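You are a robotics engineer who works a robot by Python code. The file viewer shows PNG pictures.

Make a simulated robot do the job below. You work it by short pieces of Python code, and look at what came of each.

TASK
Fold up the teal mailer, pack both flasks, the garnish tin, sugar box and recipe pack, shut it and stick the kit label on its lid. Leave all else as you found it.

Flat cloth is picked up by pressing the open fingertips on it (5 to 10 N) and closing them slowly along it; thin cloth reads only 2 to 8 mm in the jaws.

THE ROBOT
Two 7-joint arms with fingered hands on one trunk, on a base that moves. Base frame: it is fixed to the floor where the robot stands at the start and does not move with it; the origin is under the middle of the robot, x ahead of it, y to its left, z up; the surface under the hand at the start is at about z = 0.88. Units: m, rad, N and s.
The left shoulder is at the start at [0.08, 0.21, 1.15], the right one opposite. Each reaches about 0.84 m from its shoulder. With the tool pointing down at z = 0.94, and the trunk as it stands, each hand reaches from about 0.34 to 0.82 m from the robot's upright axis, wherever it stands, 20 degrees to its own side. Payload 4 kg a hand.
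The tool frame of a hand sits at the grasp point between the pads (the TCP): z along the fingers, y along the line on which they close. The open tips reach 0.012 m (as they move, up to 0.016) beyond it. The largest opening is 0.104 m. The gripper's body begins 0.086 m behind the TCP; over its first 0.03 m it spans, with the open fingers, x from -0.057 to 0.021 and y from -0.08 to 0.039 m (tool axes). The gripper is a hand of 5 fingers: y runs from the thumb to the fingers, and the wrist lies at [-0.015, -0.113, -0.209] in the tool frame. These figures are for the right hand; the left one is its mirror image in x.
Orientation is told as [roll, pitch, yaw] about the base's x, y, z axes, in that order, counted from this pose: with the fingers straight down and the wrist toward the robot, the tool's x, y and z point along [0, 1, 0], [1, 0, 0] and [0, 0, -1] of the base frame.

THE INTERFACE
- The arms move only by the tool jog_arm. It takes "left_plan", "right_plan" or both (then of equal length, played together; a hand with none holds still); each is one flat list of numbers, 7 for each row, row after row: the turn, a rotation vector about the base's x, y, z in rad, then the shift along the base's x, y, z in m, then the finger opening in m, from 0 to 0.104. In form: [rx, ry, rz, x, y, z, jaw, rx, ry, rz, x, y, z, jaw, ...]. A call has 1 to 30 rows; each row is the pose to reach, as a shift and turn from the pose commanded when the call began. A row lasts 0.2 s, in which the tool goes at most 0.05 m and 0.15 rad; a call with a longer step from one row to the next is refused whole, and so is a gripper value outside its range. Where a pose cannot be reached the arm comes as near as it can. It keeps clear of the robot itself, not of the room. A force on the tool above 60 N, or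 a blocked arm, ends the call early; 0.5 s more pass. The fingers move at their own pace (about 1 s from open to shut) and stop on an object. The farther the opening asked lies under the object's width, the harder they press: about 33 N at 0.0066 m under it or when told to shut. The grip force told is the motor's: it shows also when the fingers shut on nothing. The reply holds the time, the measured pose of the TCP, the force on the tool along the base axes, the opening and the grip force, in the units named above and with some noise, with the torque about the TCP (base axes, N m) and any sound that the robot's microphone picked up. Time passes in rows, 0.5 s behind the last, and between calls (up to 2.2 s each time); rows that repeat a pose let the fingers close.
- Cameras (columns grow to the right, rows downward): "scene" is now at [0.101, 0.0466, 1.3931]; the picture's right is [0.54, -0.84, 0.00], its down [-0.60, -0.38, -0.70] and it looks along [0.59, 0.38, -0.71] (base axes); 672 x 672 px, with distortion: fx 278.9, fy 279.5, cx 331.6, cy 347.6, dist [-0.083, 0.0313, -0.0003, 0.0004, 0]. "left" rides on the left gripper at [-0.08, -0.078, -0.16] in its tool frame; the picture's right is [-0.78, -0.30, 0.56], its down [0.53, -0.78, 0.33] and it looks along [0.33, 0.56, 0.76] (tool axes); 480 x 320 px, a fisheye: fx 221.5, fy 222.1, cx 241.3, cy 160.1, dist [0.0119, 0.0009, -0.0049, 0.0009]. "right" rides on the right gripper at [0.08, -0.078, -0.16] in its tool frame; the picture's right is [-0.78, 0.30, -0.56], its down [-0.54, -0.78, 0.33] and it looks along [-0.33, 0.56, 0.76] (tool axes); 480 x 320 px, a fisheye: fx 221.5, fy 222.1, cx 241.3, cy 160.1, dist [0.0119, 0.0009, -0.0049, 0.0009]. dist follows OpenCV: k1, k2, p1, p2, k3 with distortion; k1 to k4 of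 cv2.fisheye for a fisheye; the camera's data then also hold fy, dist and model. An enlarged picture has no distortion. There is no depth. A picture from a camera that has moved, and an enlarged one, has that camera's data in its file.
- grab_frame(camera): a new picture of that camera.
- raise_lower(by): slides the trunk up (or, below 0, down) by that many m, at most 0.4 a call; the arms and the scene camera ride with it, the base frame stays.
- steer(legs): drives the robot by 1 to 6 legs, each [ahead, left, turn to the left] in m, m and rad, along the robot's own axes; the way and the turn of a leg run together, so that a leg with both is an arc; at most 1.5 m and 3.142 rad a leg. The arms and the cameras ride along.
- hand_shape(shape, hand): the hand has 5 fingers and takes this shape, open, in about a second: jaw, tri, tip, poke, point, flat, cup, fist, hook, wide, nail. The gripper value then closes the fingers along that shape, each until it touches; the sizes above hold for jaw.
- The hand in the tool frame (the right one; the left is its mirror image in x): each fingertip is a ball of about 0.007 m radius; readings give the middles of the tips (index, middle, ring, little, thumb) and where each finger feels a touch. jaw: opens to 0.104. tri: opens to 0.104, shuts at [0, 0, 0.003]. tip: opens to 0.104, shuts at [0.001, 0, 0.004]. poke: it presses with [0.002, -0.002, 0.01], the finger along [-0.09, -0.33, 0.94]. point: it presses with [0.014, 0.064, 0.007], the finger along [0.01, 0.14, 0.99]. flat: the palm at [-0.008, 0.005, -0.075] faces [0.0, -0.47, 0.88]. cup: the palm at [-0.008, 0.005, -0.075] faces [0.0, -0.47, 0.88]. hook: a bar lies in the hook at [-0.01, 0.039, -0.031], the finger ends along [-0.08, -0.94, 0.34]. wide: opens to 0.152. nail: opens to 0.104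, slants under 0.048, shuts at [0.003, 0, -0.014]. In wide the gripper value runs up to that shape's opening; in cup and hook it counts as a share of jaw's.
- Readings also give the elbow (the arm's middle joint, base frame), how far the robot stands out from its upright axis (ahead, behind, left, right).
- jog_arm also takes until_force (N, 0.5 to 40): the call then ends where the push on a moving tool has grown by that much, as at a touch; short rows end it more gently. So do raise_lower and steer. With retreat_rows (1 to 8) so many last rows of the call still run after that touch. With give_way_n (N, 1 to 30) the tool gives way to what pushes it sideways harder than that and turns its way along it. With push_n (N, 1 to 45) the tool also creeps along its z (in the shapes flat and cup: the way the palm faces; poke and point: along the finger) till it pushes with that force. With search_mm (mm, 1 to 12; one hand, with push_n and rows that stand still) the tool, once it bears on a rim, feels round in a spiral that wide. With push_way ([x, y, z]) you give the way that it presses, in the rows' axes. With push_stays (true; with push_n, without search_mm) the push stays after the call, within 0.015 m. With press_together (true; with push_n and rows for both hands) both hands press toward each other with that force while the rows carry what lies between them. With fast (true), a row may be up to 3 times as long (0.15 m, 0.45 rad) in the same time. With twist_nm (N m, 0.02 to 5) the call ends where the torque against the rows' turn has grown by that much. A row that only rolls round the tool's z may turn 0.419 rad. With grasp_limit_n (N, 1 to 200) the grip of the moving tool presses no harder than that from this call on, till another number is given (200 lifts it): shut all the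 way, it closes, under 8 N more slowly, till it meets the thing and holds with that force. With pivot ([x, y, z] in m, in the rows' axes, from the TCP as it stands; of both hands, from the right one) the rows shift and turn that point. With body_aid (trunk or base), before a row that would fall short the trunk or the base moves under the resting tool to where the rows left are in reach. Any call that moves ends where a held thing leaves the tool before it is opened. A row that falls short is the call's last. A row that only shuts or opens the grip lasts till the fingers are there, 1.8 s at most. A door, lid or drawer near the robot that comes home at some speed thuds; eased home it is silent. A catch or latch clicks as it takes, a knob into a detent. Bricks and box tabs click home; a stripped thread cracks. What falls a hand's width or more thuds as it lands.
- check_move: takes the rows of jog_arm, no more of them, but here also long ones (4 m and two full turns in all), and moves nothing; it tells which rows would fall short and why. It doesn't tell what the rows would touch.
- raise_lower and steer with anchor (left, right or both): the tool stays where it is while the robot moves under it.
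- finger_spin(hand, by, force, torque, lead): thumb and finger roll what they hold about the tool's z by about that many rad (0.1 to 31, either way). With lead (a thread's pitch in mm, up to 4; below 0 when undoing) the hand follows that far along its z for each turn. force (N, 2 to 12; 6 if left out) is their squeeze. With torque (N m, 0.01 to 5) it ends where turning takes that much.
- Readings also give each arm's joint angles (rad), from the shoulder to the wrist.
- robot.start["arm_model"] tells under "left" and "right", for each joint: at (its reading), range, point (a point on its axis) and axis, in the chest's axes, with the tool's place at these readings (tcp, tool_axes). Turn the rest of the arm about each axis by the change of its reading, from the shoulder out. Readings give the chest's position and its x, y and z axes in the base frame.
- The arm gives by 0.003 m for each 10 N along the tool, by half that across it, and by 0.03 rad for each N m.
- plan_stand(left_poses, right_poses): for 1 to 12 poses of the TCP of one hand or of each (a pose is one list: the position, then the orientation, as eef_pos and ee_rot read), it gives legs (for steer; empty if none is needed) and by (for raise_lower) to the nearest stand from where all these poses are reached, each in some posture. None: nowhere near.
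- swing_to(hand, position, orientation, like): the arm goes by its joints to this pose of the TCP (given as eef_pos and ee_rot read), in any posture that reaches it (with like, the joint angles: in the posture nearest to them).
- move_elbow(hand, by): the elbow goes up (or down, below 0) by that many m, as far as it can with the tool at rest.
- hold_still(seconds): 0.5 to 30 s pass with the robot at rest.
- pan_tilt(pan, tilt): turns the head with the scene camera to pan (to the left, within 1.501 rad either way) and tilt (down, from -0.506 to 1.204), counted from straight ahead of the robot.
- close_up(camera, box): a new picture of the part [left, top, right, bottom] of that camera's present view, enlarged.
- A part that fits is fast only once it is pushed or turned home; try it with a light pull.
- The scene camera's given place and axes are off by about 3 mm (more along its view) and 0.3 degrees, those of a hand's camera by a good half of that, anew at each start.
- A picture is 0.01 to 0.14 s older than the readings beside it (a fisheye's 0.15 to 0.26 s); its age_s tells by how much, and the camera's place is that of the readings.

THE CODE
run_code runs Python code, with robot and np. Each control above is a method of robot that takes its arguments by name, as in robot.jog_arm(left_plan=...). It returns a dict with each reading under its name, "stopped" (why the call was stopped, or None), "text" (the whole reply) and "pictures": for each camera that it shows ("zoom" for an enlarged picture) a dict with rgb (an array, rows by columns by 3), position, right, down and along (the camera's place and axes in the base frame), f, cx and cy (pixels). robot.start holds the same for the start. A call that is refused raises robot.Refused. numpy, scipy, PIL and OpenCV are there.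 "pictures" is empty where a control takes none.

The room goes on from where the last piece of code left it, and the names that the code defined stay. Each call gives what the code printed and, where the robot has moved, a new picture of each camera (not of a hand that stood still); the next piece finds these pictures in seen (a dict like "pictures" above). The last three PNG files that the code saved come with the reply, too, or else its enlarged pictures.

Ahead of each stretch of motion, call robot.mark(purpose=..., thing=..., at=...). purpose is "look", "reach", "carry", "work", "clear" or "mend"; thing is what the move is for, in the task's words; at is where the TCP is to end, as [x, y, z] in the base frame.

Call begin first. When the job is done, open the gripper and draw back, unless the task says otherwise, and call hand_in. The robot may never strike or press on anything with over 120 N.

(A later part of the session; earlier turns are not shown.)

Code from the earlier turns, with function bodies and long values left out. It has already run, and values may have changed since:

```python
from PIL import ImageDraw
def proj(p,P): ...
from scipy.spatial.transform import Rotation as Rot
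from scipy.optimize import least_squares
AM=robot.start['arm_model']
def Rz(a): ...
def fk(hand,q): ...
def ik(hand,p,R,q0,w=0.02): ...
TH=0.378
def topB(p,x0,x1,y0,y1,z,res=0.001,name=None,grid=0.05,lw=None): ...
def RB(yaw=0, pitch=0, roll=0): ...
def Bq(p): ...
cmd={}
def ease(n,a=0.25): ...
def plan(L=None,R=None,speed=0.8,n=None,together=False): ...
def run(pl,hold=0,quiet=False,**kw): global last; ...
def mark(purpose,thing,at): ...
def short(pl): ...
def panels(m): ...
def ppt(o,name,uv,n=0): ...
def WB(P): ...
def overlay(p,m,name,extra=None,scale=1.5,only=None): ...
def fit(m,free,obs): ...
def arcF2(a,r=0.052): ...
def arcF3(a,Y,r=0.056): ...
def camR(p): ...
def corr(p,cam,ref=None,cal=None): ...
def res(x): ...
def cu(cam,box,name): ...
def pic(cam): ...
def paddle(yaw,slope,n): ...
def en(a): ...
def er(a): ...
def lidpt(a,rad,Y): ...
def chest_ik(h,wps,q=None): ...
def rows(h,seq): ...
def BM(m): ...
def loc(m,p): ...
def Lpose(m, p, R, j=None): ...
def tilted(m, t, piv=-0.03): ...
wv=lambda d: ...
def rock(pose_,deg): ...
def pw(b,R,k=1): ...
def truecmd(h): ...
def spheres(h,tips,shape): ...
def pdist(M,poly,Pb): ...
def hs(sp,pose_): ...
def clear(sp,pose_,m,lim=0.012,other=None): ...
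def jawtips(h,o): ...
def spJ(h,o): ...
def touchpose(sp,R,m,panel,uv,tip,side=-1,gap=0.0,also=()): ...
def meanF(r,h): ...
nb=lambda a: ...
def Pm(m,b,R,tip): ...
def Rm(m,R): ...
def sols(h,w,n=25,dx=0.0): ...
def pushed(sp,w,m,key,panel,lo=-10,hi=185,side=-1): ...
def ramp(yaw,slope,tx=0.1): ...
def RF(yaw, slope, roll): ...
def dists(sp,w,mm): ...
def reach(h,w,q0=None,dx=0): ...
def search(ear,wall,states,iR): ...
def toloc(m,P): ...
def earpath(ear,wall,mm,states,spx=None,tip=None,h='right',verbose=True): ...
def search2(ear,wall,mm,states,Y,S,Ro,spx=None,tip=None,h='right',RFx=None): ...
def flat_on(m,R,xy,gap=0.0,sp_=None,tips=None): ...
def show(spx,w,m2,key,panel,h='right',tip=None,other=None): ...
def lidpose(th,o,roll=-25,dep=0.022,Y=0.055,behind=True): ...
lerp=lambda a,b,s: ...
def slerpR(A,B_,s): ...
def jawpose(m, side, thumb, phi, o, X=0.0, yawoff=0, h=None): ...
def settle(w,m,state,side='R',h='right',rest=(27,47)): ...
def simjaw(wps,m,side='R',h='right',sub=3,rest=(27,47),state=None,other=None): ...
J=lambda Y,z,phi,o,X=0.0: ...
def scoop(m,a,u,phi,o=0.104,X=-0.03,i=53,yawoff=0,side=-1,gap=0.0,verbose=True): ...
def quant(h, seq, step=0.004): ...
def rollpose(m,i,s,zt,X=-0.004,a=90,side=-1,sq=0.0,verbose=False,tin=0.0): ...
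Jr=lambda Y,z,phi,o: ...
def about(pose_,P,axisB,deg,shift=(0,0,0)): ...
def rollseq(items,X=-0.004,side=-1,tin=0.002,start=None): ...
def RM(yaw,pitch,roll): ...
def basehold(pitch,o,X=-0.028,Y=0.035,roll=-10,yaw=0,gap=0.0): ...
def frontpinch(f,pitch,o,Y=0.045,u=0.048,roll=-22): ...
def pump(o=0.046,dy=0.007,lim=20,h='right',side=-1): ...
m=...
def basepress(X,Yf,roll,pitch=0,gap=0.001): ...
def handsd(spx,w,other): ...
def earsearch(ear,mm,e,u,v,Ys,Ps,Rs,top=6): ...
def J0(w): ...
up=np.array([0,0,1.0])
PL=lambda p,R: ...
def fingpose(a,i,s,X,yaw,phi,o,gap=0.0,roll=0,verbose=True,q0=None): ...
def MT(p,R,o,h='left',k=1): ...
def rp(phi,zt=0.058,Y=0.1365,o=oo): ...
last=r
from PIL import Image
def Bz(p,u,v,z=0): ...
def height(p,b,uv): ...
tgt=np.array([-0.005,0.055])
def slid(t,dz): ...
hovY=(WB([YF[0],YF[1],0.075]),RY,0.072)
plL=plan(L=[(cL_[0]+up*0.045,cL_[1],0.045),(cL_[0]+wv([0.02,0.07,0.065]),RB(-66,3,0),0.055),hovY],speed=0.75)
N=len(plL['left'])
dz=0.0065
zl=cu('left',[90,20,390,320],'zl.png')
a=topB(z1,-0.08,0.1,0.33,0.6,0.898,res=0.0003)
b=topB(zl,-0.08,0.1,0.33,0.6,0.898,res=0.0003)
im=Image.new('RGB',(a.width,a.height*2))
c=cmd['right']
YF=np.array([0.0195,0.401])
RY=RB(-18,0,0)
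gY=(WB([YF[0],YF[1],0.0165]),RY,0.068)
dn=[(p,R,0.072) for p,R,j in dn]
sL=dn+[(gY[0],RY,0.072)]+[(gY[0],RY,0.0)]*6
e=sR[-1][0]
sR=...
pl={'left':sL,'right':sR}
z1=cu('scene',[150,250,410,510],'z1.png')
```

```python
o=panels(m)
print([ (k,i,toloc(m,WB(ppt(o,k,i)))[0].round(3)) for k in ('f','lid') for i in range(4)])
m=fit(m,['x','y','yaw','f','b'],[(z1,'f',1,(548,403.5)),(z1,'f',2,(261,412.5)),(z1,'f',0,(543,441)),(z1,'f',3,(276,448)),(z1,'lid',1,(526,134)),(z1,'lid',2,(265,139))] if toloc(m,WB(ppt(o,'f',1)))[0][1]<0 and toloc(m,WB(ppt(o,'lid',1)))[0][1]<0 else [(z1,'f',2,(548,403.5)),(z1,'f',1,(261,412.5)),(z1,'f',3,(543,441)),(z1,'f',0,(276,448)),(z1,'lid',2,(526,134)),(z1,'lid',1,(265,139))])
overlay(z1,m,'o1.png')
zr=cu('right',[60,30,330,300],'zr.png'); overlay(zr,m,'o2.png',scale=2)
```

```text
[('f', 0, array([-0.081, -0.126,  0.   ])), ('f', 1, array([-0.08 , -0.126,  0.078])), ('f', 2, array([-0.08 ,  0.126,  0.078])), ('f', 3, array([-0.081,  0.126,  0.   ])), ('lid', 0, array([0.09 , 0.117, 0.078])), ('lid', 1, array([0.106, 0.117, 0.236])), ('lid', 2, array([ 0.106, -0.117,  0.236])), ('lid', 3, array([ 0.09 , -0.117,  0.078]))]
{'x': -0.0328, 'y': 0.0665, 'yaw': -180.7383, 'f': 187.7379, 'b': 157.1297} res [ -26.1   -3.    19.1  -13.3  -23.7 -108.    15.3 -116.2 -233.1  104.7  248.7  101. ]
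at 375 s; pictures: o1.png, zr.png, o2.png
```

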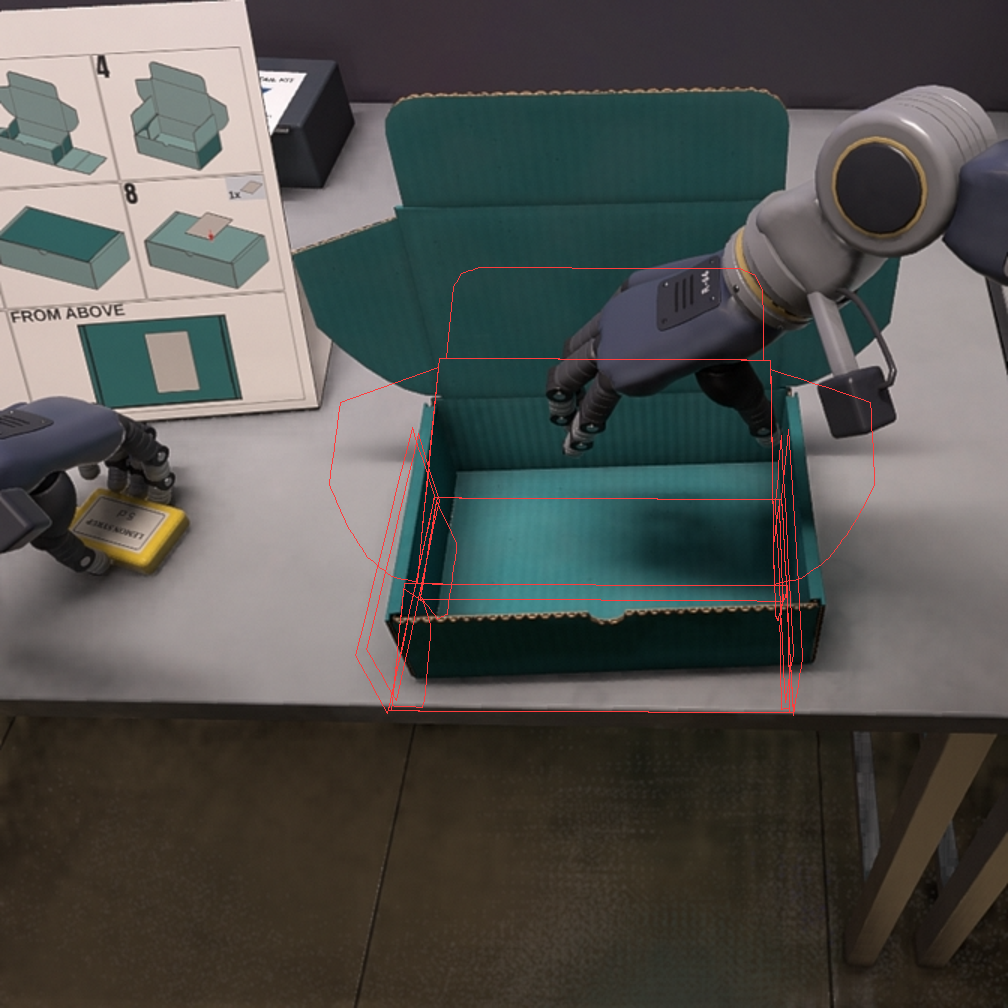

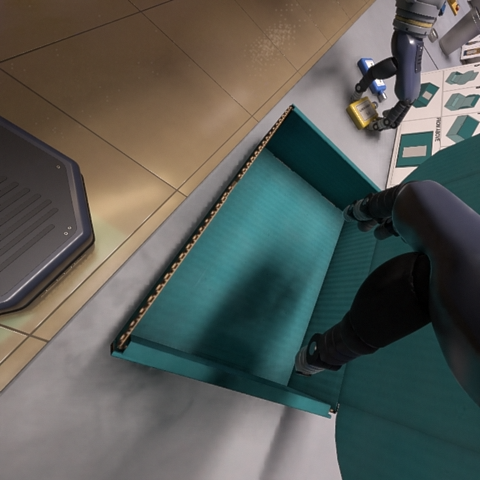

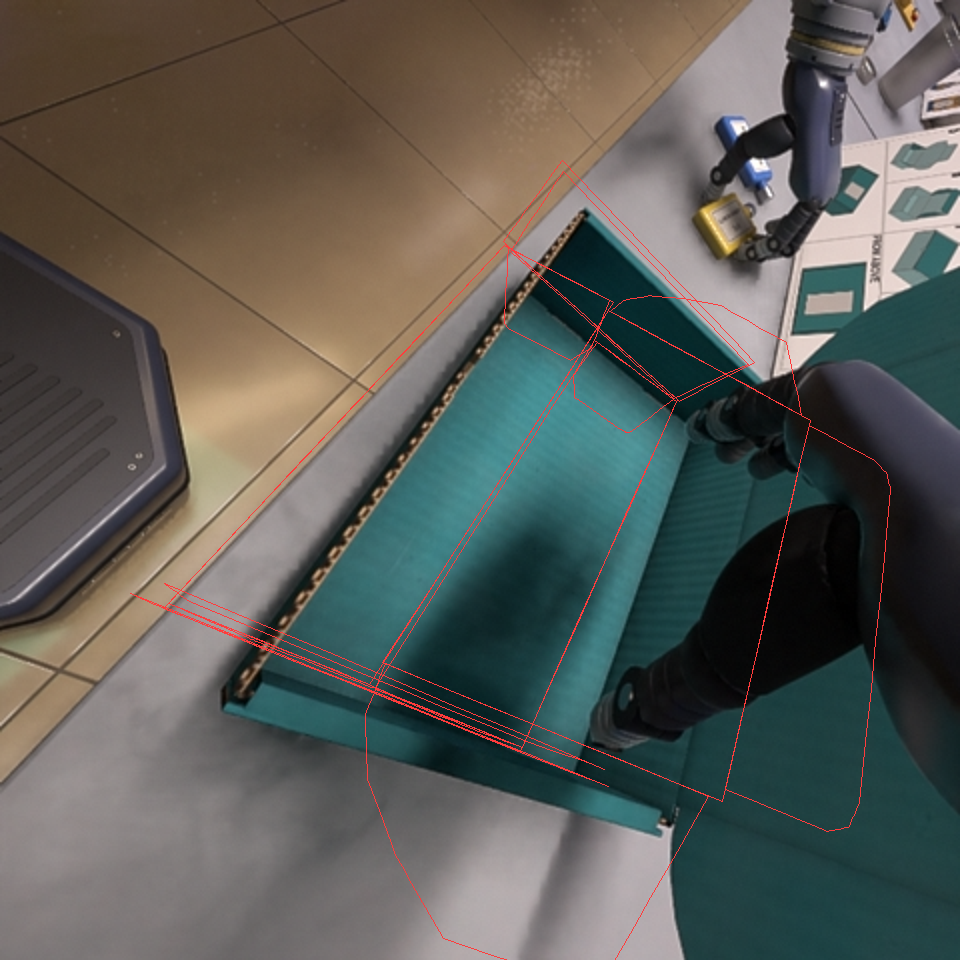

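```python
m.update(x=-0.005,y=0.058,yaw=1.0,f=91,b=83)
m=fit(m,['x','y','yaw','f','b'],[(z1,'f',1,(545,404)),(z1,'f',2,(262,412.5)),(z1,'f',0,(541,440)),(z1,'f',3,(277,448)),(z1,'lid',2,(526,134)),(z1,'lid',1,(265,139)),(zr,'f',1,(120,348)),(zr,'f',2,(291,107))])
overlay(z1,m,'o1.png'); overlay(zr,m,'o2.png',scale=2)
```

```text
{'x': -0.0026, 'y': 0.056, 'yaw': 1.8956, 'f': 88.3616, 'b': 84.9545} res [ 0.6 -1.8  0.3 -0.2 -2.4 -0.4  3.6  1.3  2.3 -0.9 -0.6  0.3 -0.1 -2.1  0.1 -0.9]
at 375 s; pictures: o1.png, o2.png
```

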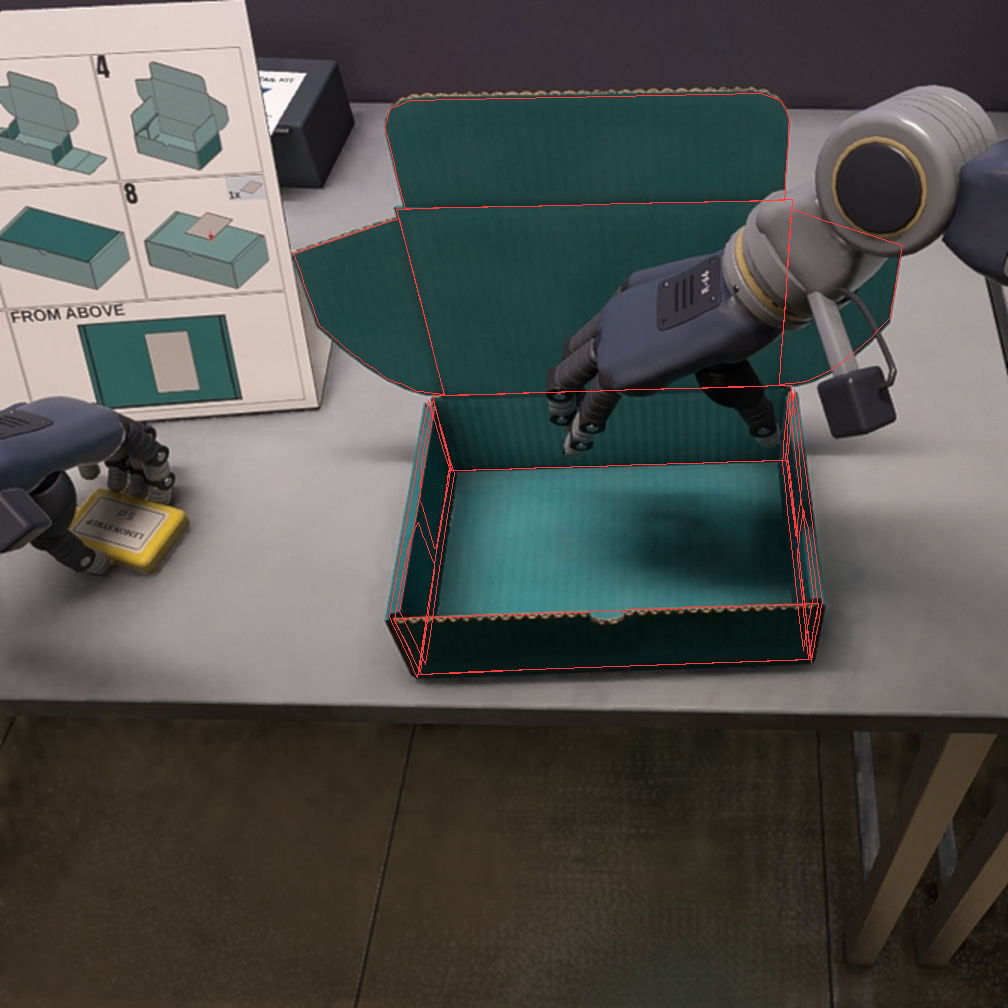

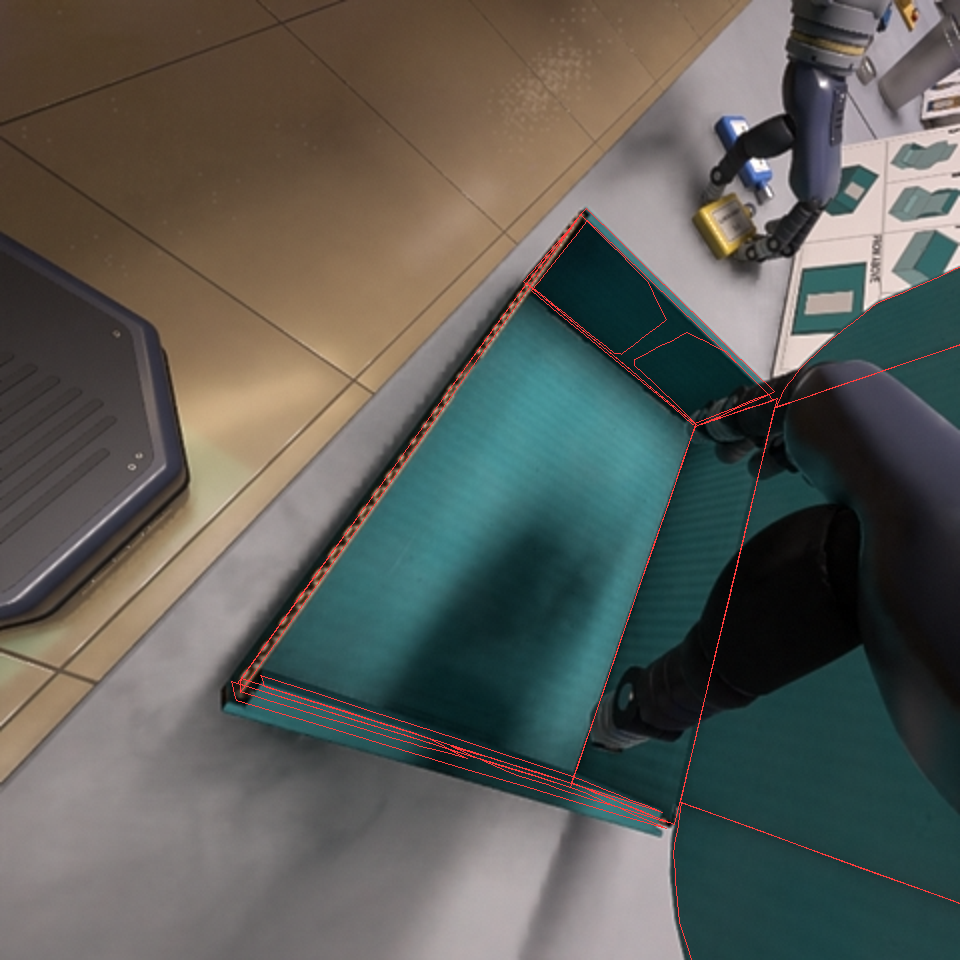

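```python
def inbox(X,Y,z,yaw,o,pitch=0,roll=0):
    p=loc(m,[X,Y,0]); return (WB([p[0],p[1],z]),RM(yaw,pitch,roll),o)
cL_=cmd['left']; cR_=cmd['right']
wl=[(cL_[0]+wv([-0.003,-0.004,0.04]),cL_[1],0.0),(WB([-0.015,0.30,0.118]),RB(-50,0,0),0.0),inbox(-0.014,0.12,0.125,-82,0.0),inbox(-0.012,0.062,0.098,-90,0.0),inbox(-0.012,0.061,0.05,-90,0.0),inbox(-0.012,0.061,0.026,-90,0.0)]
Rpark=(WB([-0.225,-0.41,0.16]),RB(88,0,0),0.104)
wr=[(cR_[0]+wv([-0.05,-0.12,0.03]),RB(90,0,-4),0.104),Rpark]
pl=plan(L=wl,R=wr,speed=0.7)
print(short(pl))
for w,v in zip(pl['left'],pl['right']): print(toloc(m,w[0])[0].round(3),clear(spJ('left',0.044),w[:2],m,0.015,(spJ('right',0.104),v[:2])),'|',clear(spJ('right',0.104),v[:2],m,0.02))
```

```text
19 rows: every row is in reach
[0.033 0.344 0.027]  | 
[0.031 0.342 0.047]  | 
[0.029 0.337 0.062]  | 
[0.025 0.325 0.078]  | 
[0.018 0.309 0.091]  | 
[0.011 0.289 0.102]  | 
[0.004 0.268 0.11 ]  | 
[-0.003  0.248  0.114]  | 
[-0.008  0.228  0.117]  | 
[-0.011  0.207  0.119]  | 
[-0.013  0.184  0.12 ]  | 
[-0.013  0.159  0.121]  | 
[-0.014  0.134  0.122]  | 
[-0.014  0.104  0.12 ]  | 
[-0.012  0.068  0.104]  | 
[-0.012  0.061  0.081]  | 
[-0.012  0.061  0.053]  | 
[-0.012  0.061  0.035]  | 
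[-0.012  0.061  0.023] base:midT 12 iL:thenar 11 |
at 375 s; pictures: scene
```

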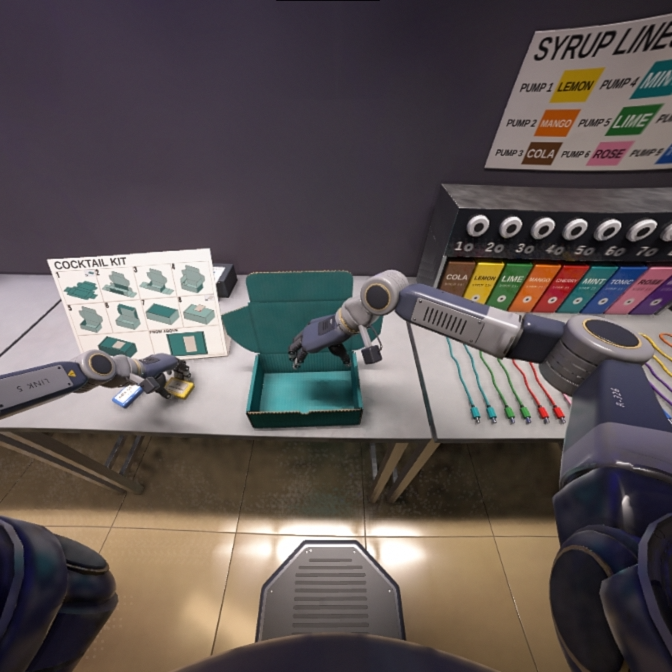

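```python
end=inbox(-0.012,0.061,0.0195,-90,0.0)
mark('carry','lemon flask',end[0])
r=run(pl)
c=cmd['left']
r=run({'left':[(c[0]-up*d,c[1],0.0) for d in (0.003,0.005,0.0065,0.008)]},until_force=2.0)
z1=cu('scene',[200,300,400,500],'z1.png')
```

```text
left B [-0.0164  0.1173  0.0254] roll,-pitch,yaw [  0.1  -0.7 -88.8] F [-0.4  0.1  0.4] T [-0.02  0.04  0.01] open 0.0405 grip 15.4 q [ 0.73  1.45 -2.    1.36 -0.9   0.81  1.84]
right B [-0.2247 -0.4093  0.1606] roll,-pitch,yaw [ 0.1  0.3 88.2] F [ 0.5 -0.1 -0.4] T [-0.03  0.01 -0.02] open 0.0984 grip 0.1 q [ 1.8   1.43 -1.51  1.66  2.07 -1.7  -1.63]
  > left_touch: [[-0.006, 0.023, 0.0037], [0.0112, 0.0227, 0.0041], [0.0273, 0.022, 0.0], -, [0.0004, -0.0248, 0.0029]]
  > left joints allow a turn about the tool's z of: [5.934, -0.698]
  > right joints allow a turn about the tool's z of: [2.443, -1.92]
left B [-0.0157  0.1167  0.0194] roll,-pitch,yaw [ -0.   -0.7 -88.8] F [-0.6  0.9 -0.2] T [-0.01  0.04  0.01] open 0.0403 grip 14.7 q [ 0.72  1.43 -2.    1.34 -0.9   0.8   1.83]
  > left_touch: [[-0.006, 0.0227, 0.0036], [0.0116, 0.0233, 0.0035], [0.0267, 0.0222, 0.0001], -, [0.0001, -0.0245, 0.0025]]
  > left joints allow a turn about the tool's z of: [5.934, -0.698]
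  > stopped in row 4 (left hand): the force on the tool changed by as much as was asked; the commanded pose now lies on the row's line, as far along as the tool got
STOPPED stopped in row 4 (left hand): the force on the tool changed by as much as was asked; the commanded pose now lies on the row's line, as far along as the tool got
at 381 s; pictures: scene, right, left, z1.png
```

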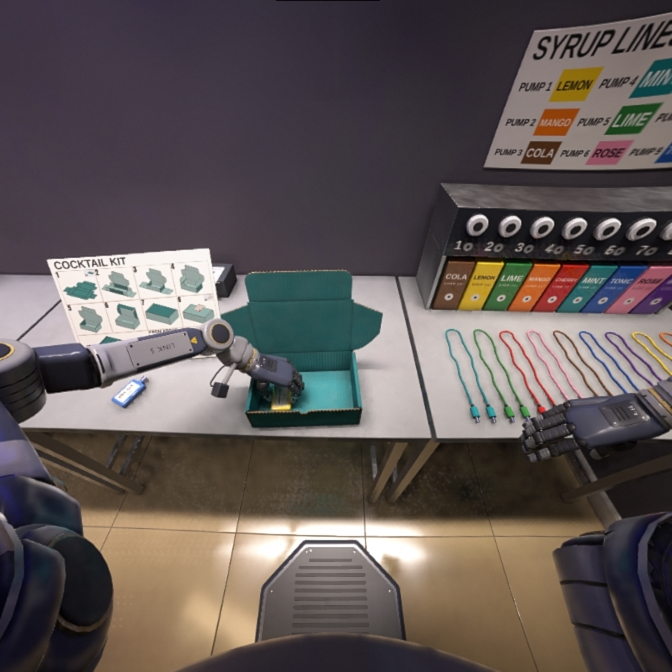

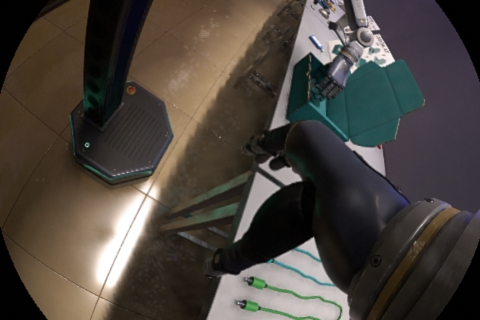

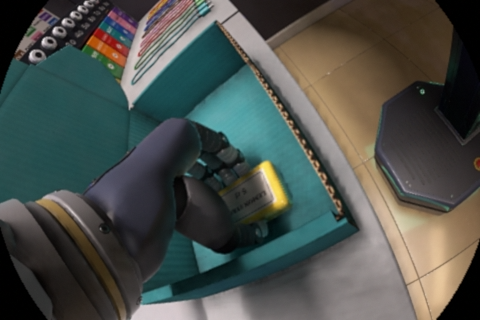

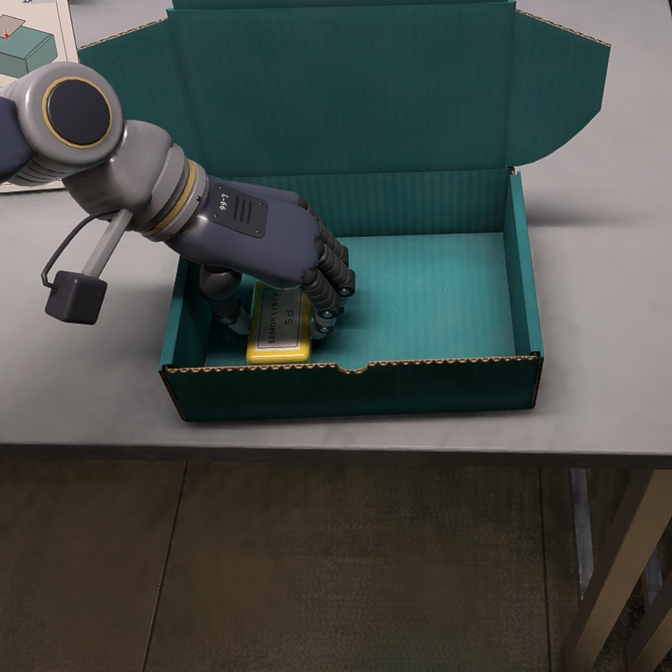

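```python
CARD=np.array([[0.10,0.72,0],[0.14,0.30,0],[0.284,0.311,0.267],[0.25,0.738,0.265]])
def _grid(a,b,c,d,n=22,k=14):
    u,v=np.meshgrid(np.linspace(0,1,n),np.linspace(0,1,k)); u=u.ravel()[:,None]; v=v.ravel()[:,None]
    return (a*(1-u)+b*u)*(1-v)+(d*(1-u)+c*u)*v
from scipy.spatial import cKDTree
footL=np.array([0.297,0.74,0.003]); footR=np.array([0.331,0.315,0.003])
cardP=np.r_[_grid(*CARD,n=45,k=32),_grid(CARD[0],CARD[1],footR,footL,30,15),_grid(footL,footR,CARD[2],CARD[3],45,28)]
def boxpts(x0,x1,y0,y1,z1):
    c=lambda x,y,z:np.array([x,y,z])
    return np.r_[_grid(c(x0,y0,z1),c(x1,y0,z1),c(x1,y1,z1),c(x0,y1,z1),14,14),_grid(c(x0,y0,0),c(x1,y0,0),c(x1,y0,z1),c(x0,y0,z1),14,9),_grid(c(x0,y1,0),c(x1,y1,0),c(x1,y1,z1),c(x0,y1,z1),14,9),_grid(c(x0,y0,0),c(x0,y1,0),c(x0,y1,z1),c(x0,y0,z1),14,9)]
OBS={'card':cKDTree(cardP),'disp':cKDTree(boxpts(0.40,0.52,0.346,0.46,0.078))}
def chest(stand):
    X,Y,hd,z=stand; return WB([X,Y,z]),Rz(TH+np.radians(hd))
def armsph(h,q,stand):
    cp,cR=chest(stand); pts=np.array([Bq(p) for p in fk(h,q)[2]@cR.T+cp])
    P=np.r_[np.linspace(pts[1],pts[3],7),np.linspace(pts[3],pts[5],8)[1:]]; r=np.r_[np.full(6,0.058),0.062,np.linspace(0.052,0.045,6),0.052]
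    return P,r,pts
def envclear(h,w,q,stand,sp=None,o=None):
    sp=sp or spJ(h,w[2] if o is None else o); Ph=hs(sp,w[:2]); Pa,ra,pts=armsph(h,q,stand); out={}
    for k,t in OBS.items():
        out[k+'H']=(t.query(Ph)[0]-sp[1]).min(); out[k+'A']=(t.query(Pa)[0]-ra).min()
    out['wall']=(0.556-Ph[:,0]-sp[1]).min()
    out['boxA']=min((pdist(M,poly,Pa)[0]-ra).min() for k,(M,poly) in panels(m).items())
    out['boxH']=min((pdist(M,poly,Ph)[0]-sp[1]).min() for k,(M,poly) in panels(m).items() if k!='base')
    return out,pts
def ikst(h,w,stand,q0,wt=0.003):
    cp,cR=chest(stand); q,e1,e2=ik(h,cR.T@(w[0]-cp),cR.T@w[1],q0,wt); return (e1<0.003 and e2<0.02),q
def trace(h,wps,stand,q0,names=None,n=4,lim=0.06):
    q=np.array(q0); prev=None
    for i,w in enumerate(wps):
        if prev is not None:
            for t in np.arange(1,n)/n: ok,q=ikst(h,(prev[0]+(w[0]-prev[0])*t,slerpR(prev[1],w[1],t)),stand,q)
        ok,q=ikst(h,w,stand,q); c,pts=envclear(h,w,q,stand); prev=w
        print((names[i] if names else i),ok,q.round(2),'elb',pts[3].round(2),'d %.2f'%np.linalg.norm(pts[5]-pts[1]),{k:int(v*1000) for k,v in c.items() if v<lim})
    return q
BF=np.array([-0.0012,0.5278])
qL=np.array(last['left_joint angles'])
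P_=lambda x,y,z,yaw,pitch=0,roll=0,o=0.07:(WB([x,y,z]),RB(yaw,pitch,roll),o)
wps=[inbox(-0.012,0.06,0.13,-90,0.05),P_(*BF,0.09,-116),P_(*BF,0.017,-116),inbox(-0.012,-0.008,0.12,-90,0.05),inbox(-0.012,-0.008,0.02,-90,0.05),inbox(-0.012,0.06,0.14,-90,0.05),P_(0.15,0.45,0.31,-90),P_(0.40,0.60,0.31,-80),P_(0.45,0.62,0.017,-75),P_(0.44,0.53,0.017,-90),P_(0.44,0.4,0.2,-90),P_(0.455,0.245,0.014,-90)]
names='up blueH blue boxH box up2 front over tin sugar mid recipe'.split()
for stand in [(-0.2,0.33,-30,0.42),(-0.25,0.36,-20,0.42),(-0.22,0.38,-10,0.45)]:
    print(stand); trace('left',wps,stand,qL,names)
```

```text
(-0.2, 0.33, -30, 0.42)
up True [-0.21  2.03 -2.32  2.13  0.62 -0.67  1.93] elb [0.18 0.31 0.57] d 0.26 {'boxH': 45}
blueH False [ 1.84  1.91 -2.54  2.28  2.08 -0.79 -1.8 ] elb [0.03 0.74 0.54] d 0.21 {}
blue False [ 1.84  1.53 -2.54  2.05  1.81 -0.96 -1.64] elb [0.04 0.76 0.42] d 0.28 {'cardA': 36}
boxH True [ 1.64 -0.42 -2.48  1.87 -0.12 -1.56 -0.25] elb [-0.09  0.38  0.14] d 0.32 {'boxA': 50, 'boxH': 49}
box True [ 1.58 -0.21 -2.46  1.7  -0.03 -1.23 -0.17] elb [-0.06  0.44  0.12] d 0.36 {'boxA': 42, 'boxH': 42}
up2 True [ 1.59 -0.27 -2.47  2.14 -0.06 -1.71 -0.19] elb [-0.07  0.42  0.13] d 0.25 {'boxH': 52}
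front True [ 1.63  1.1  -0.68  2.2   2.07 -1.98 -0.38] elb [0.08 0.71 0.27] d 0.24 {}
over True [ 1.43  1.41 -0.83  1.05  1.69 -1.93 -1.17] elb [0.14 0.71 0.36] d 0.50 {}
tin True [ 1.28  1.06 -0.99  0.54  1.48 -1.46 -1.71] elb [0.15 0.66 0.26] d 0.57 {'cardH': 50, 'cardA': -36, 'wall': 44}
sugar True [ 1.19  1.01 -1.05  0.7   1.47 -1.51 -1.7 ] elb [0.16 0.64 0.25] d 0.55 {'cardH': 54, 'cardA': -45, 'dispH': 6, 'wall': 49}
mid True [ 1.07  1.2  -0.97  1.13  1.55 -1.62 -1.09] elb [0.2  0.63 0.3 ] d 0.49 {'cardA': 5, 'wall': 49}
recipe True [ 0.63  1.   -1.06  0.71  1.45 -1.16 -1.24] elb [0.22 0.52 0.25] d 0.55 {'cardH': 46, 'cardA': -44, 'dispH': 48, 'wall': 34}
(-0.25, 0.36, -20, 0.42)
up True [-0.41  2.12 -2.54  1.86  0.62 -0.29  1.91] elb [0.08 0.37 0.59] d 0.33 {'boxH': 45}
blueH True [ 1.82  1.66 -2.26  2.23  1.98 -0.88 -1.67] elb [-0.09  0.83  0.46] d 0.23 {}
blue True [ 1.75  1.46 -2.45  2.06  1.82 -0.77 -1.7 ] elb [-0.07  0.83  0.4 ] d 0.27 {}
boxH True [-0.16  0.98 -1.3   1.59  0.71 -1.21  0.43] elb [0.12 0.42 0.25] d 0.39 {'boxA': 43, 'boxH': 49}
box True [-0.14  0.81 -1.42  1.43  0.57 -0.97  0.38] elb [0.09 0.45 0.21] d 0.43 {'boxA': 16, 'boxH': 42}
up2 True [ 0.04  0.92 -1.36  1.87  0.7  -1.33  0.45] elb [0.13 0.48 0.24] d 0.32 {'cardA': 50, 'boxH': 52}
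front True [ 1.1   1.11 -0.7   2.    1.77 -1.93 -0.38] elb [0.08 0.72 0.28] d 0.29 {}
over True [ 0.96  1.47 -0.75  0.75  1.52 -1.86 -1.22] elb [0.13 0.71 0.38] d 0.54 {}
tin False [ 0.73  1.22 -0.79  0.06  1.43 -1.33 -1.82] elb [0.15 0.65 0.3 ] d 0.60 {'cardH': 50, 'cardA': -36, 'wall': 44}
sugar False [ 0.57  1.22 -0.75  0.06  1.38 -1.41 -1.9 ] elb [0.16 0.6  0.3 ] d 0.60 {'cardH': 54, 'cardA': -26, 'dispH': 6, 'wall': 49}
mid True [ 0.53  1.33 -0.76  0.6   1.38 -1.6  -1.27] elb [0.17 0.59 0.33] d 0.56 {'cardA': 39, 'wall': 49}
recipe False [ 0.07  1.21 -0.65  0.06  1.33 -1.01 -1.53] elb [0.16 0.46 0.3 ] d 0.60 {'cardH': 46, 'cardA': -44, 'dispH': 48, 'wall': 34}
(-0.22, 0.38, -10, 0.45)
up False [-0.83  0.45 -0.31  1.66 -2.83  1.45  2.97] elb [-0.04  0.48  0.17] d 0.38 {'boxH': 45}
blueH True [-0.73 -0.49  0.91  2.21 -2.06  1.98  1.54] elb [-0.21  0.68  0.19] d 0.23 {}
blue True [-0.7  -0.57  0.74  2.02 -2.14  1.71  1.39] elb [-0.23  0.7   0.21] d 0.29 {}
boxH False [-0.95  0.62 -0.26  1.36 -2.83  1.32  2.97] elb [-0.03  0.43  0.2 ] d 0.44 {'boxA': 36, 'boxH': 49}
box False [-0.9   0.53 -0.37  1.17 -2.83  1.02  2.97] elb [-0.04  0.46  0.18] d 0.48 {'boxA': 34, 'boxH': 42}
up2 False [-0.85  0.47 -0.29  1.67 -2.83  1.48  2.97] elb [-0.04  0.47  0.17] d 0.37 {'boxH': 52}
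front True [ 0.72  0.95 -0.66  2.04 -1.61  1.98  2.79] elb [0.09 0.7  0.26] d 0.28 {}
over True [ 0.71  1.34 -0.64  0.87 -1.77  1.84  2.  ] elb [0.14 0.73 0.37] d 0.53 {}
tin False [ 0.48  1.16 -0.66  0.06 -1.82  1.25  1.34] elb [0.15 0.66 0.32] d 0.60 {'cardH': 50, 'cardA': -30, 'wall': 44}
sugar False [ 0.32  1.16 -0.65  0.06 -1.84  1.31  1.26] elb [0.16 0.62 0.32] d 0.60 {'cardH': 54, 'cardA': -23, 'dispH': 6, 'wall': 49}
mid True [ 0.24  1.28 -0.68  0.55 -1.87  1.53  1.87] elb [0.17 0.6  0.35] d 0.57 {'cardA': 51, 'wall': 49}
recipe False [-0.18  1.15 -0.57  0.06 -1.87  0.83  1.61] elb [0.15 0.49 0.31] d 0.60 {'cardH': 46, 'cardA': -31, 'dispH': 48, 'wall': 34}
at 381 s; pictures: none, as the robot has not moved
```

```python
rr_=robot.grab_frame(camera='right'); pR=corr(rr_['pictures']['right'],'right')
I=Image.fromarray(pR['rgb']).resize((1440,960),Image.BICUBIC); d=ImageDraw.Draw(I)
for z in np.arange(-0.6,0.31,0.1):
    for (x,y) in [(-0.60,-0.075),(-0.60,0.075),(-0.5,0),(-0.42,0)]:
        u,v=(proj(pR,WB([x,y,z]))[0]+0.5)*3
        d.ellipse([u-3,v-3,u+3,v+3],fill='yellow' if x<-0.55 else 'red'); 
        if y==0 and x==-0.5: d.text((u+5,v-5),'%.1f'%z,fill='white')
I.save('t1.png')
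rr_=robot.grab_frame(camera='left'); pL=corr(rr_['pictures']['left'],'left')
print(proj(pL,WB([-0.6,0,0.0])),proj(pL,WB([-0.5,0,0.0])),proj(pL,WB([-0.6,0,-0.2])))
```

```text
[[490.9899 -39.6868]] [[471.8943 -31.0022]] [[484.3153  35.0079]]
at 381 s; pictures: t1.png
```

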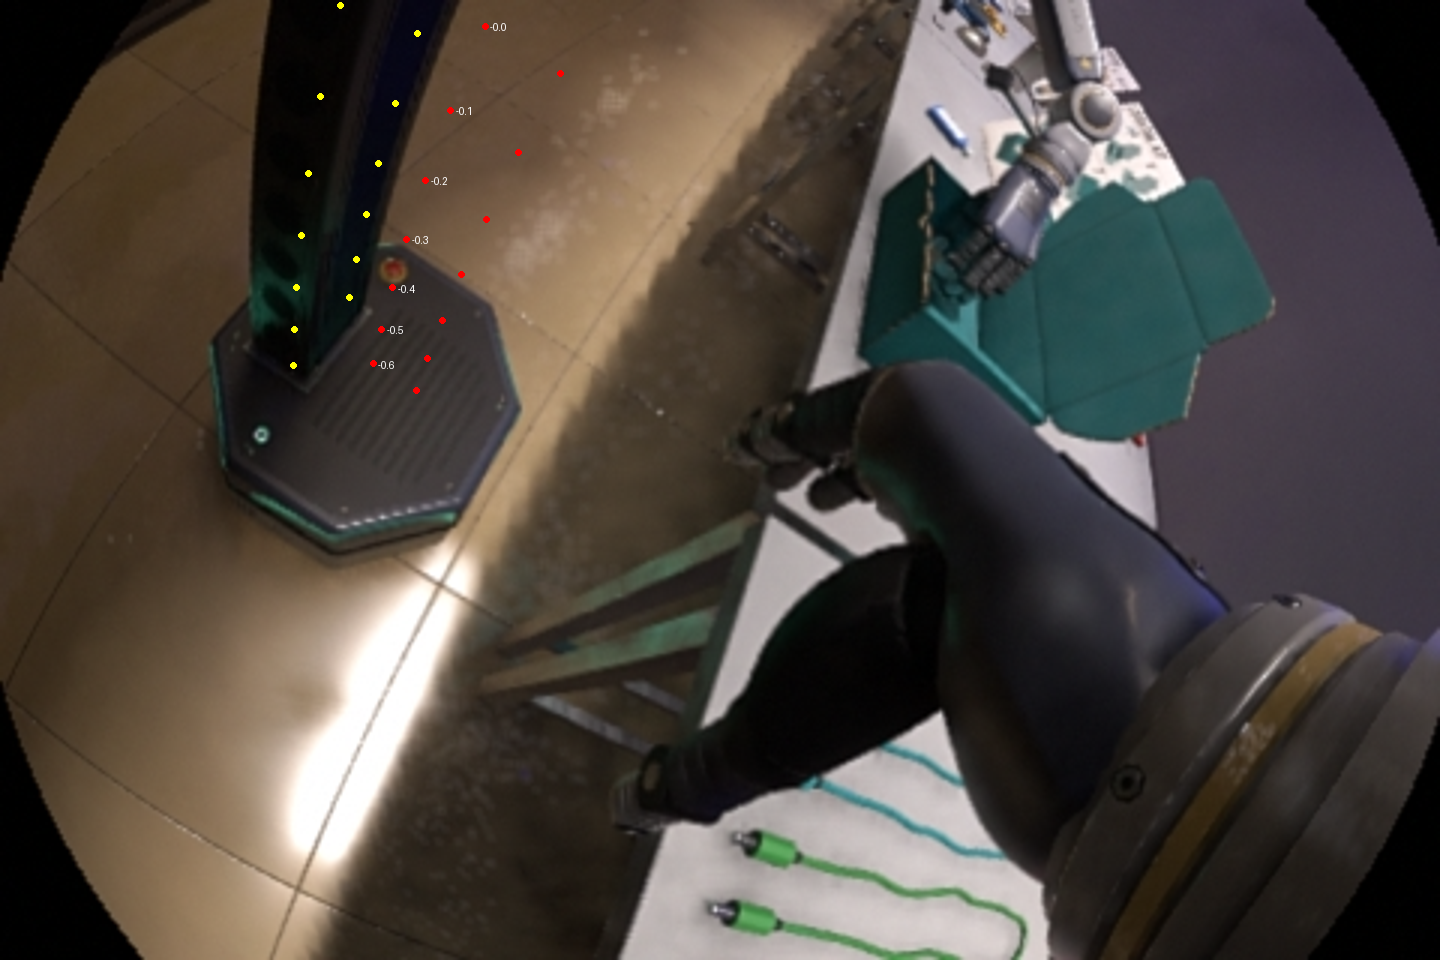

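```python
def swivel(h,q):
    pts=fk(h,q)[2]; a=pts[5]-pts[1]; a/=np.linalg.norm(a); e=pts[3]-pts[1]; e-=a*(e@a)
    u=np.array([0,0,1.0])-a*a[2]; u/=np.linalg.norm(u); v=np.cross(u,a)*(1 if h=='left' else -1)
    return np.degrees(np.arctan2(e@v,e@u))
def iksw(h,w,stand,sw,q0s):
    cp,cR=chest(stand); p=cR.T@(w[0]-cp); R=cR.T@w[1]; rg=np.array(AM[h]['range']); best=None
    for q0 in q0s:
        q0=np.clip(np.array(q0,float),rg[:,0]+.031,rg[:,1]-.031)
        def f(q):
            a,b,_=fk(h,q); return np.r_[(a-p)*10,Rot.from_matrix(b@R.T).as_rotvec(),np.radians((swivel(h,q)-sw+180)%360-180)*0.3]
        s=least_squares(f,q0,bounds=(rg[:,0]+.03,rg[:,1]-.03),max_nfev=60)
        if s.cost<1e-5: return True,s.x
        if best is None or s.cost<best.cost: best=s
    return False,best.x
print('now',swivel('left',qL),swivel('right',np.array(last['right_joint angles'])))
for q in ([1.2,1.59,-2.24,1.35,-0.89,0.32,2.49],[1.22,1.74,-2.2,1.42,-0.83,0.39,2.5],[1.1,1.49,-2.0,1.65,-0.92,0.83,1.78],[1.09,1.56,-2.17,1.58,-0.28,0.82,1.23],[1.59,1.33,-2.18,1.31,-0.14,1.36,0.92],[1.09,1.11,-2.27,2.04,-0.43,-1.1,1.87],AM['left']['at']): print(round(swivel('left',np.array(q))),end=' ')
for q in ([0.503,1.187,-1.812,1.52,1.538,-0.712,-0.784],[0.43,1.43,-1.59,1.41,1.74,-0.94,-0.75],AM['right']['at']): print('R',round(swivel('right',np.array(q))),end=' ')
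print()
T={'tin':P_(0.45,0.62,0.017,-80),'sugar':P_(0.44,0.53,0.017,-90),'recipe':P_(0.455,0.245,0.014,-90),'over':P_(0.27,0.5,0.31,-90),'box':inbox(-0.012,-0.008,0.02,-90,0.05),'blue':P_(*BF,0.017,-116)}
import time
t0=time.time()
for stand in [(-0.14,0.42,-30,0.50),(-0.14,0.40,-30,0.58)]:
    print(stand)
    for k,w in T.items():
        out=[]; q=qL
        for sw in (0,30,60,90,120):
            ok,q2=iksw('left',w,stand,sw,[q,qL,[1.2,1.2,-1.5,1.0,-1.6,1.4,1.4]])
            if ok: q=q2; c,pts=envclear('left',w,q,stand); out.append('%d:%d %s'%(sw,1000*min(c['cardA'],c['boxA']),np.round(q,1).tolist()))
            else: out.append('%d:x'%sw)
        print('  ',k,' | '.join(out))
print(time.time()-t0)
```

```text
now 75.06495296155718 98.58834311829767
58 55 76 65 70 96 151 R 96 R 94 R 152 
(-0.14, 0.42, -30, 0.5)
   tin 0:x | 30:x | 60:55 [1.3, 1.3, -2.3, 0.9, -0.5, 0.9, 1.3] | 90:14 [1.4, 1.1, -1.8, 0.9, -1.1, 1.0, 1.5] | 120:-29 [1.4, 0.9, -1.4, 0.9, -1.6, 1.2, 1.5]
   sugar 0:x | 30:x | 60:69 [1.2, 1.3, -2.3, 1.0, -0.5, 0.8, 1.3] | 90:16 [1.3, 1.1, -1.9, 1.0, -1.1, 1.0, 1.5] | 120:-37 [1.3, 0.8, -1.4, 1.0, -1.6, 1.2, 1.6]
   recipe 0:x | 30:x | 60:77 [0.4, 1.2, -2.2, 0.6, -0.4, 0.6, 1.7] | 90:39 [0.5, 1.1, -1.7, 0.6, -1.0, 0.7, 1.9] | 120:-14 [0.4, 0.9, -1.2, 0.6, -1.6, 0.9, 2.0]
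   over 0:x | 30:x | 60:202 [1.8, 2.1, -1.8, 2.1, -0.6, 0.8, 2.0] | 90:202 [1.8, 1.6, -1.5, 2.1, -1.1, 1.1, 2.3] | 120:123 [1.7, 1.2, -1.2, 2.1, -1.4, 1.6, 2.5]
   box 0:x | 30:x | 60:11 [-0.6, 1.3, -2.3, 1.1, 0.6, -0.6, 1.6] | 90:13 [-0.5, 1.1, -1.9, 1.1, 0.5, -0.7, 1.2] | 120:5 [-0.4, 0.8, -1.5, 1.1, 0.3, -0.8, 0.9]
   blue 0:x | 30:x | 60:x | 90:x | 120:x
(-0.14, 0.4, -30, 0.58)
   tin 0:x | 30:x | 60:58 [1.2, 1.0, -2.2, 0.4, -0.4, 1.0, 1.1] | 90:34 [1.2, 0.9, -1.7, 0.4, -1.0, 1.1, 1.1] | 120:12 [1.2, 0.8, -1.2, 0.4, -1.5, 1.2, 1.2]
   sugar 0:x | 30:x | 60:71 [1.1, 1.1, -2.3, 0.6, -0.4, 0.9, 1.1] | 90:40 [1.1, 0.9, -1.8, 0.6, -1.0, 1.0, 1.2] | 120:8 [1.1, 0.8, -1.3, 0.6, -1.5, 1.1, 1.3]
   recipe 0:x | 30:x | 60:60 [0.2, 1.0, -2.1, 0.2, -0.2, 0.8, 1.4] | 90:48 [0.2, 0.9, -1.6, 0.2, -0.8, 0.8, 1.5] | 120:32 [0.2, 0.9, -1.1, 0.2, -1.3, 0.8, 1.5]
   over 0:x | 30:x | 60:202 [1.7, 1.9, -2.1, 2.1, -0.8, 0.7, 1.8] | 90:x | 120:x
   box 0:x | 30:x | 60:16 [-0.7, 1.1, -2.3, 0.9, 0.4, -0.5, 1.8] | 90:17 [-0.5, 0.9, -2.0, 0.9, 0.3, -0.6, 1.4] | 120:20 [-0.5, 0.7, -1.5, 0.9, 0.2, -0.6, 1.0]
   blue 0:x | 30:x | 60:x | 90:x | 120:x
21.41293168067932
at 381 s; pictures: none, as the robot has not moved
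```

```python
def standnow(r=None):
    r=r or last; cp=Bq(np.array(r['chest position'])); ax=np.array(r['chest axes'])[0]
    return (cp[0],cp[1],np.degrees(np.arctan2(ax[1],ax[0])-TH),cp[2])
def drawarm(p,h,q,stand,name,scale=1.5,w=None):
    I=Image.fromarray(p['rgb']); I=I.resize((int(I.width*scale),int(I.height*scale)),Image.BICUBIC); d=ImageDraw.Draw(I)
    P,r,pts=armsph(h,q,stand)
    if w is not None: sp=spJ(h,w[2]); P=np.r_[P,hs(sp,w[:2])[-11:]]; r=np.r_[r,sp[1][-11:]]
    for c,rad in zip(P,r):
        C=WB(c); v=C-np.array(p['position']); v/=np.linalg.norm(v); a=np.cross(v,up); a/=np.linalg.norm(a); b=np.cross(v,a)
        t=np.linspace(0,2*np.pi,30); uv=(proj(p,C+rad*(np.cos(t)[:,None]*a+np.sin(t)[:,None]*b))+0.5)*scale
        if abs(uv).max()<4000: d.line([tuple(x) for x in uv],fill='yellow')
    for c in pts:
        u,v=(proj(p,WB(c))[0]+0.5)*scale; d.ellipse([u-3,v-3,u+3,v+3],fill='red')
    I.save(name)
za=cu('scene',[0,250,330,580],None); print(standnow())
drawarm(za,'left',qL,standnow(),'t1.png',w=cmd['left']+(0.044,))
zb_=cu('right',[270,0,430,160],None)
drawarm(zb_,'left',qL,standnow(),'t2.png',scale=2,w=cmd['left']+(0.044,))
```

```text
(np.float64(-0.49981318590065554), np.float64(-0.0012417352447891244), np.float64(-0.5203312501904218), np.float64(0.392))
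at 381 s; pictures: t1.png, t2.png
```

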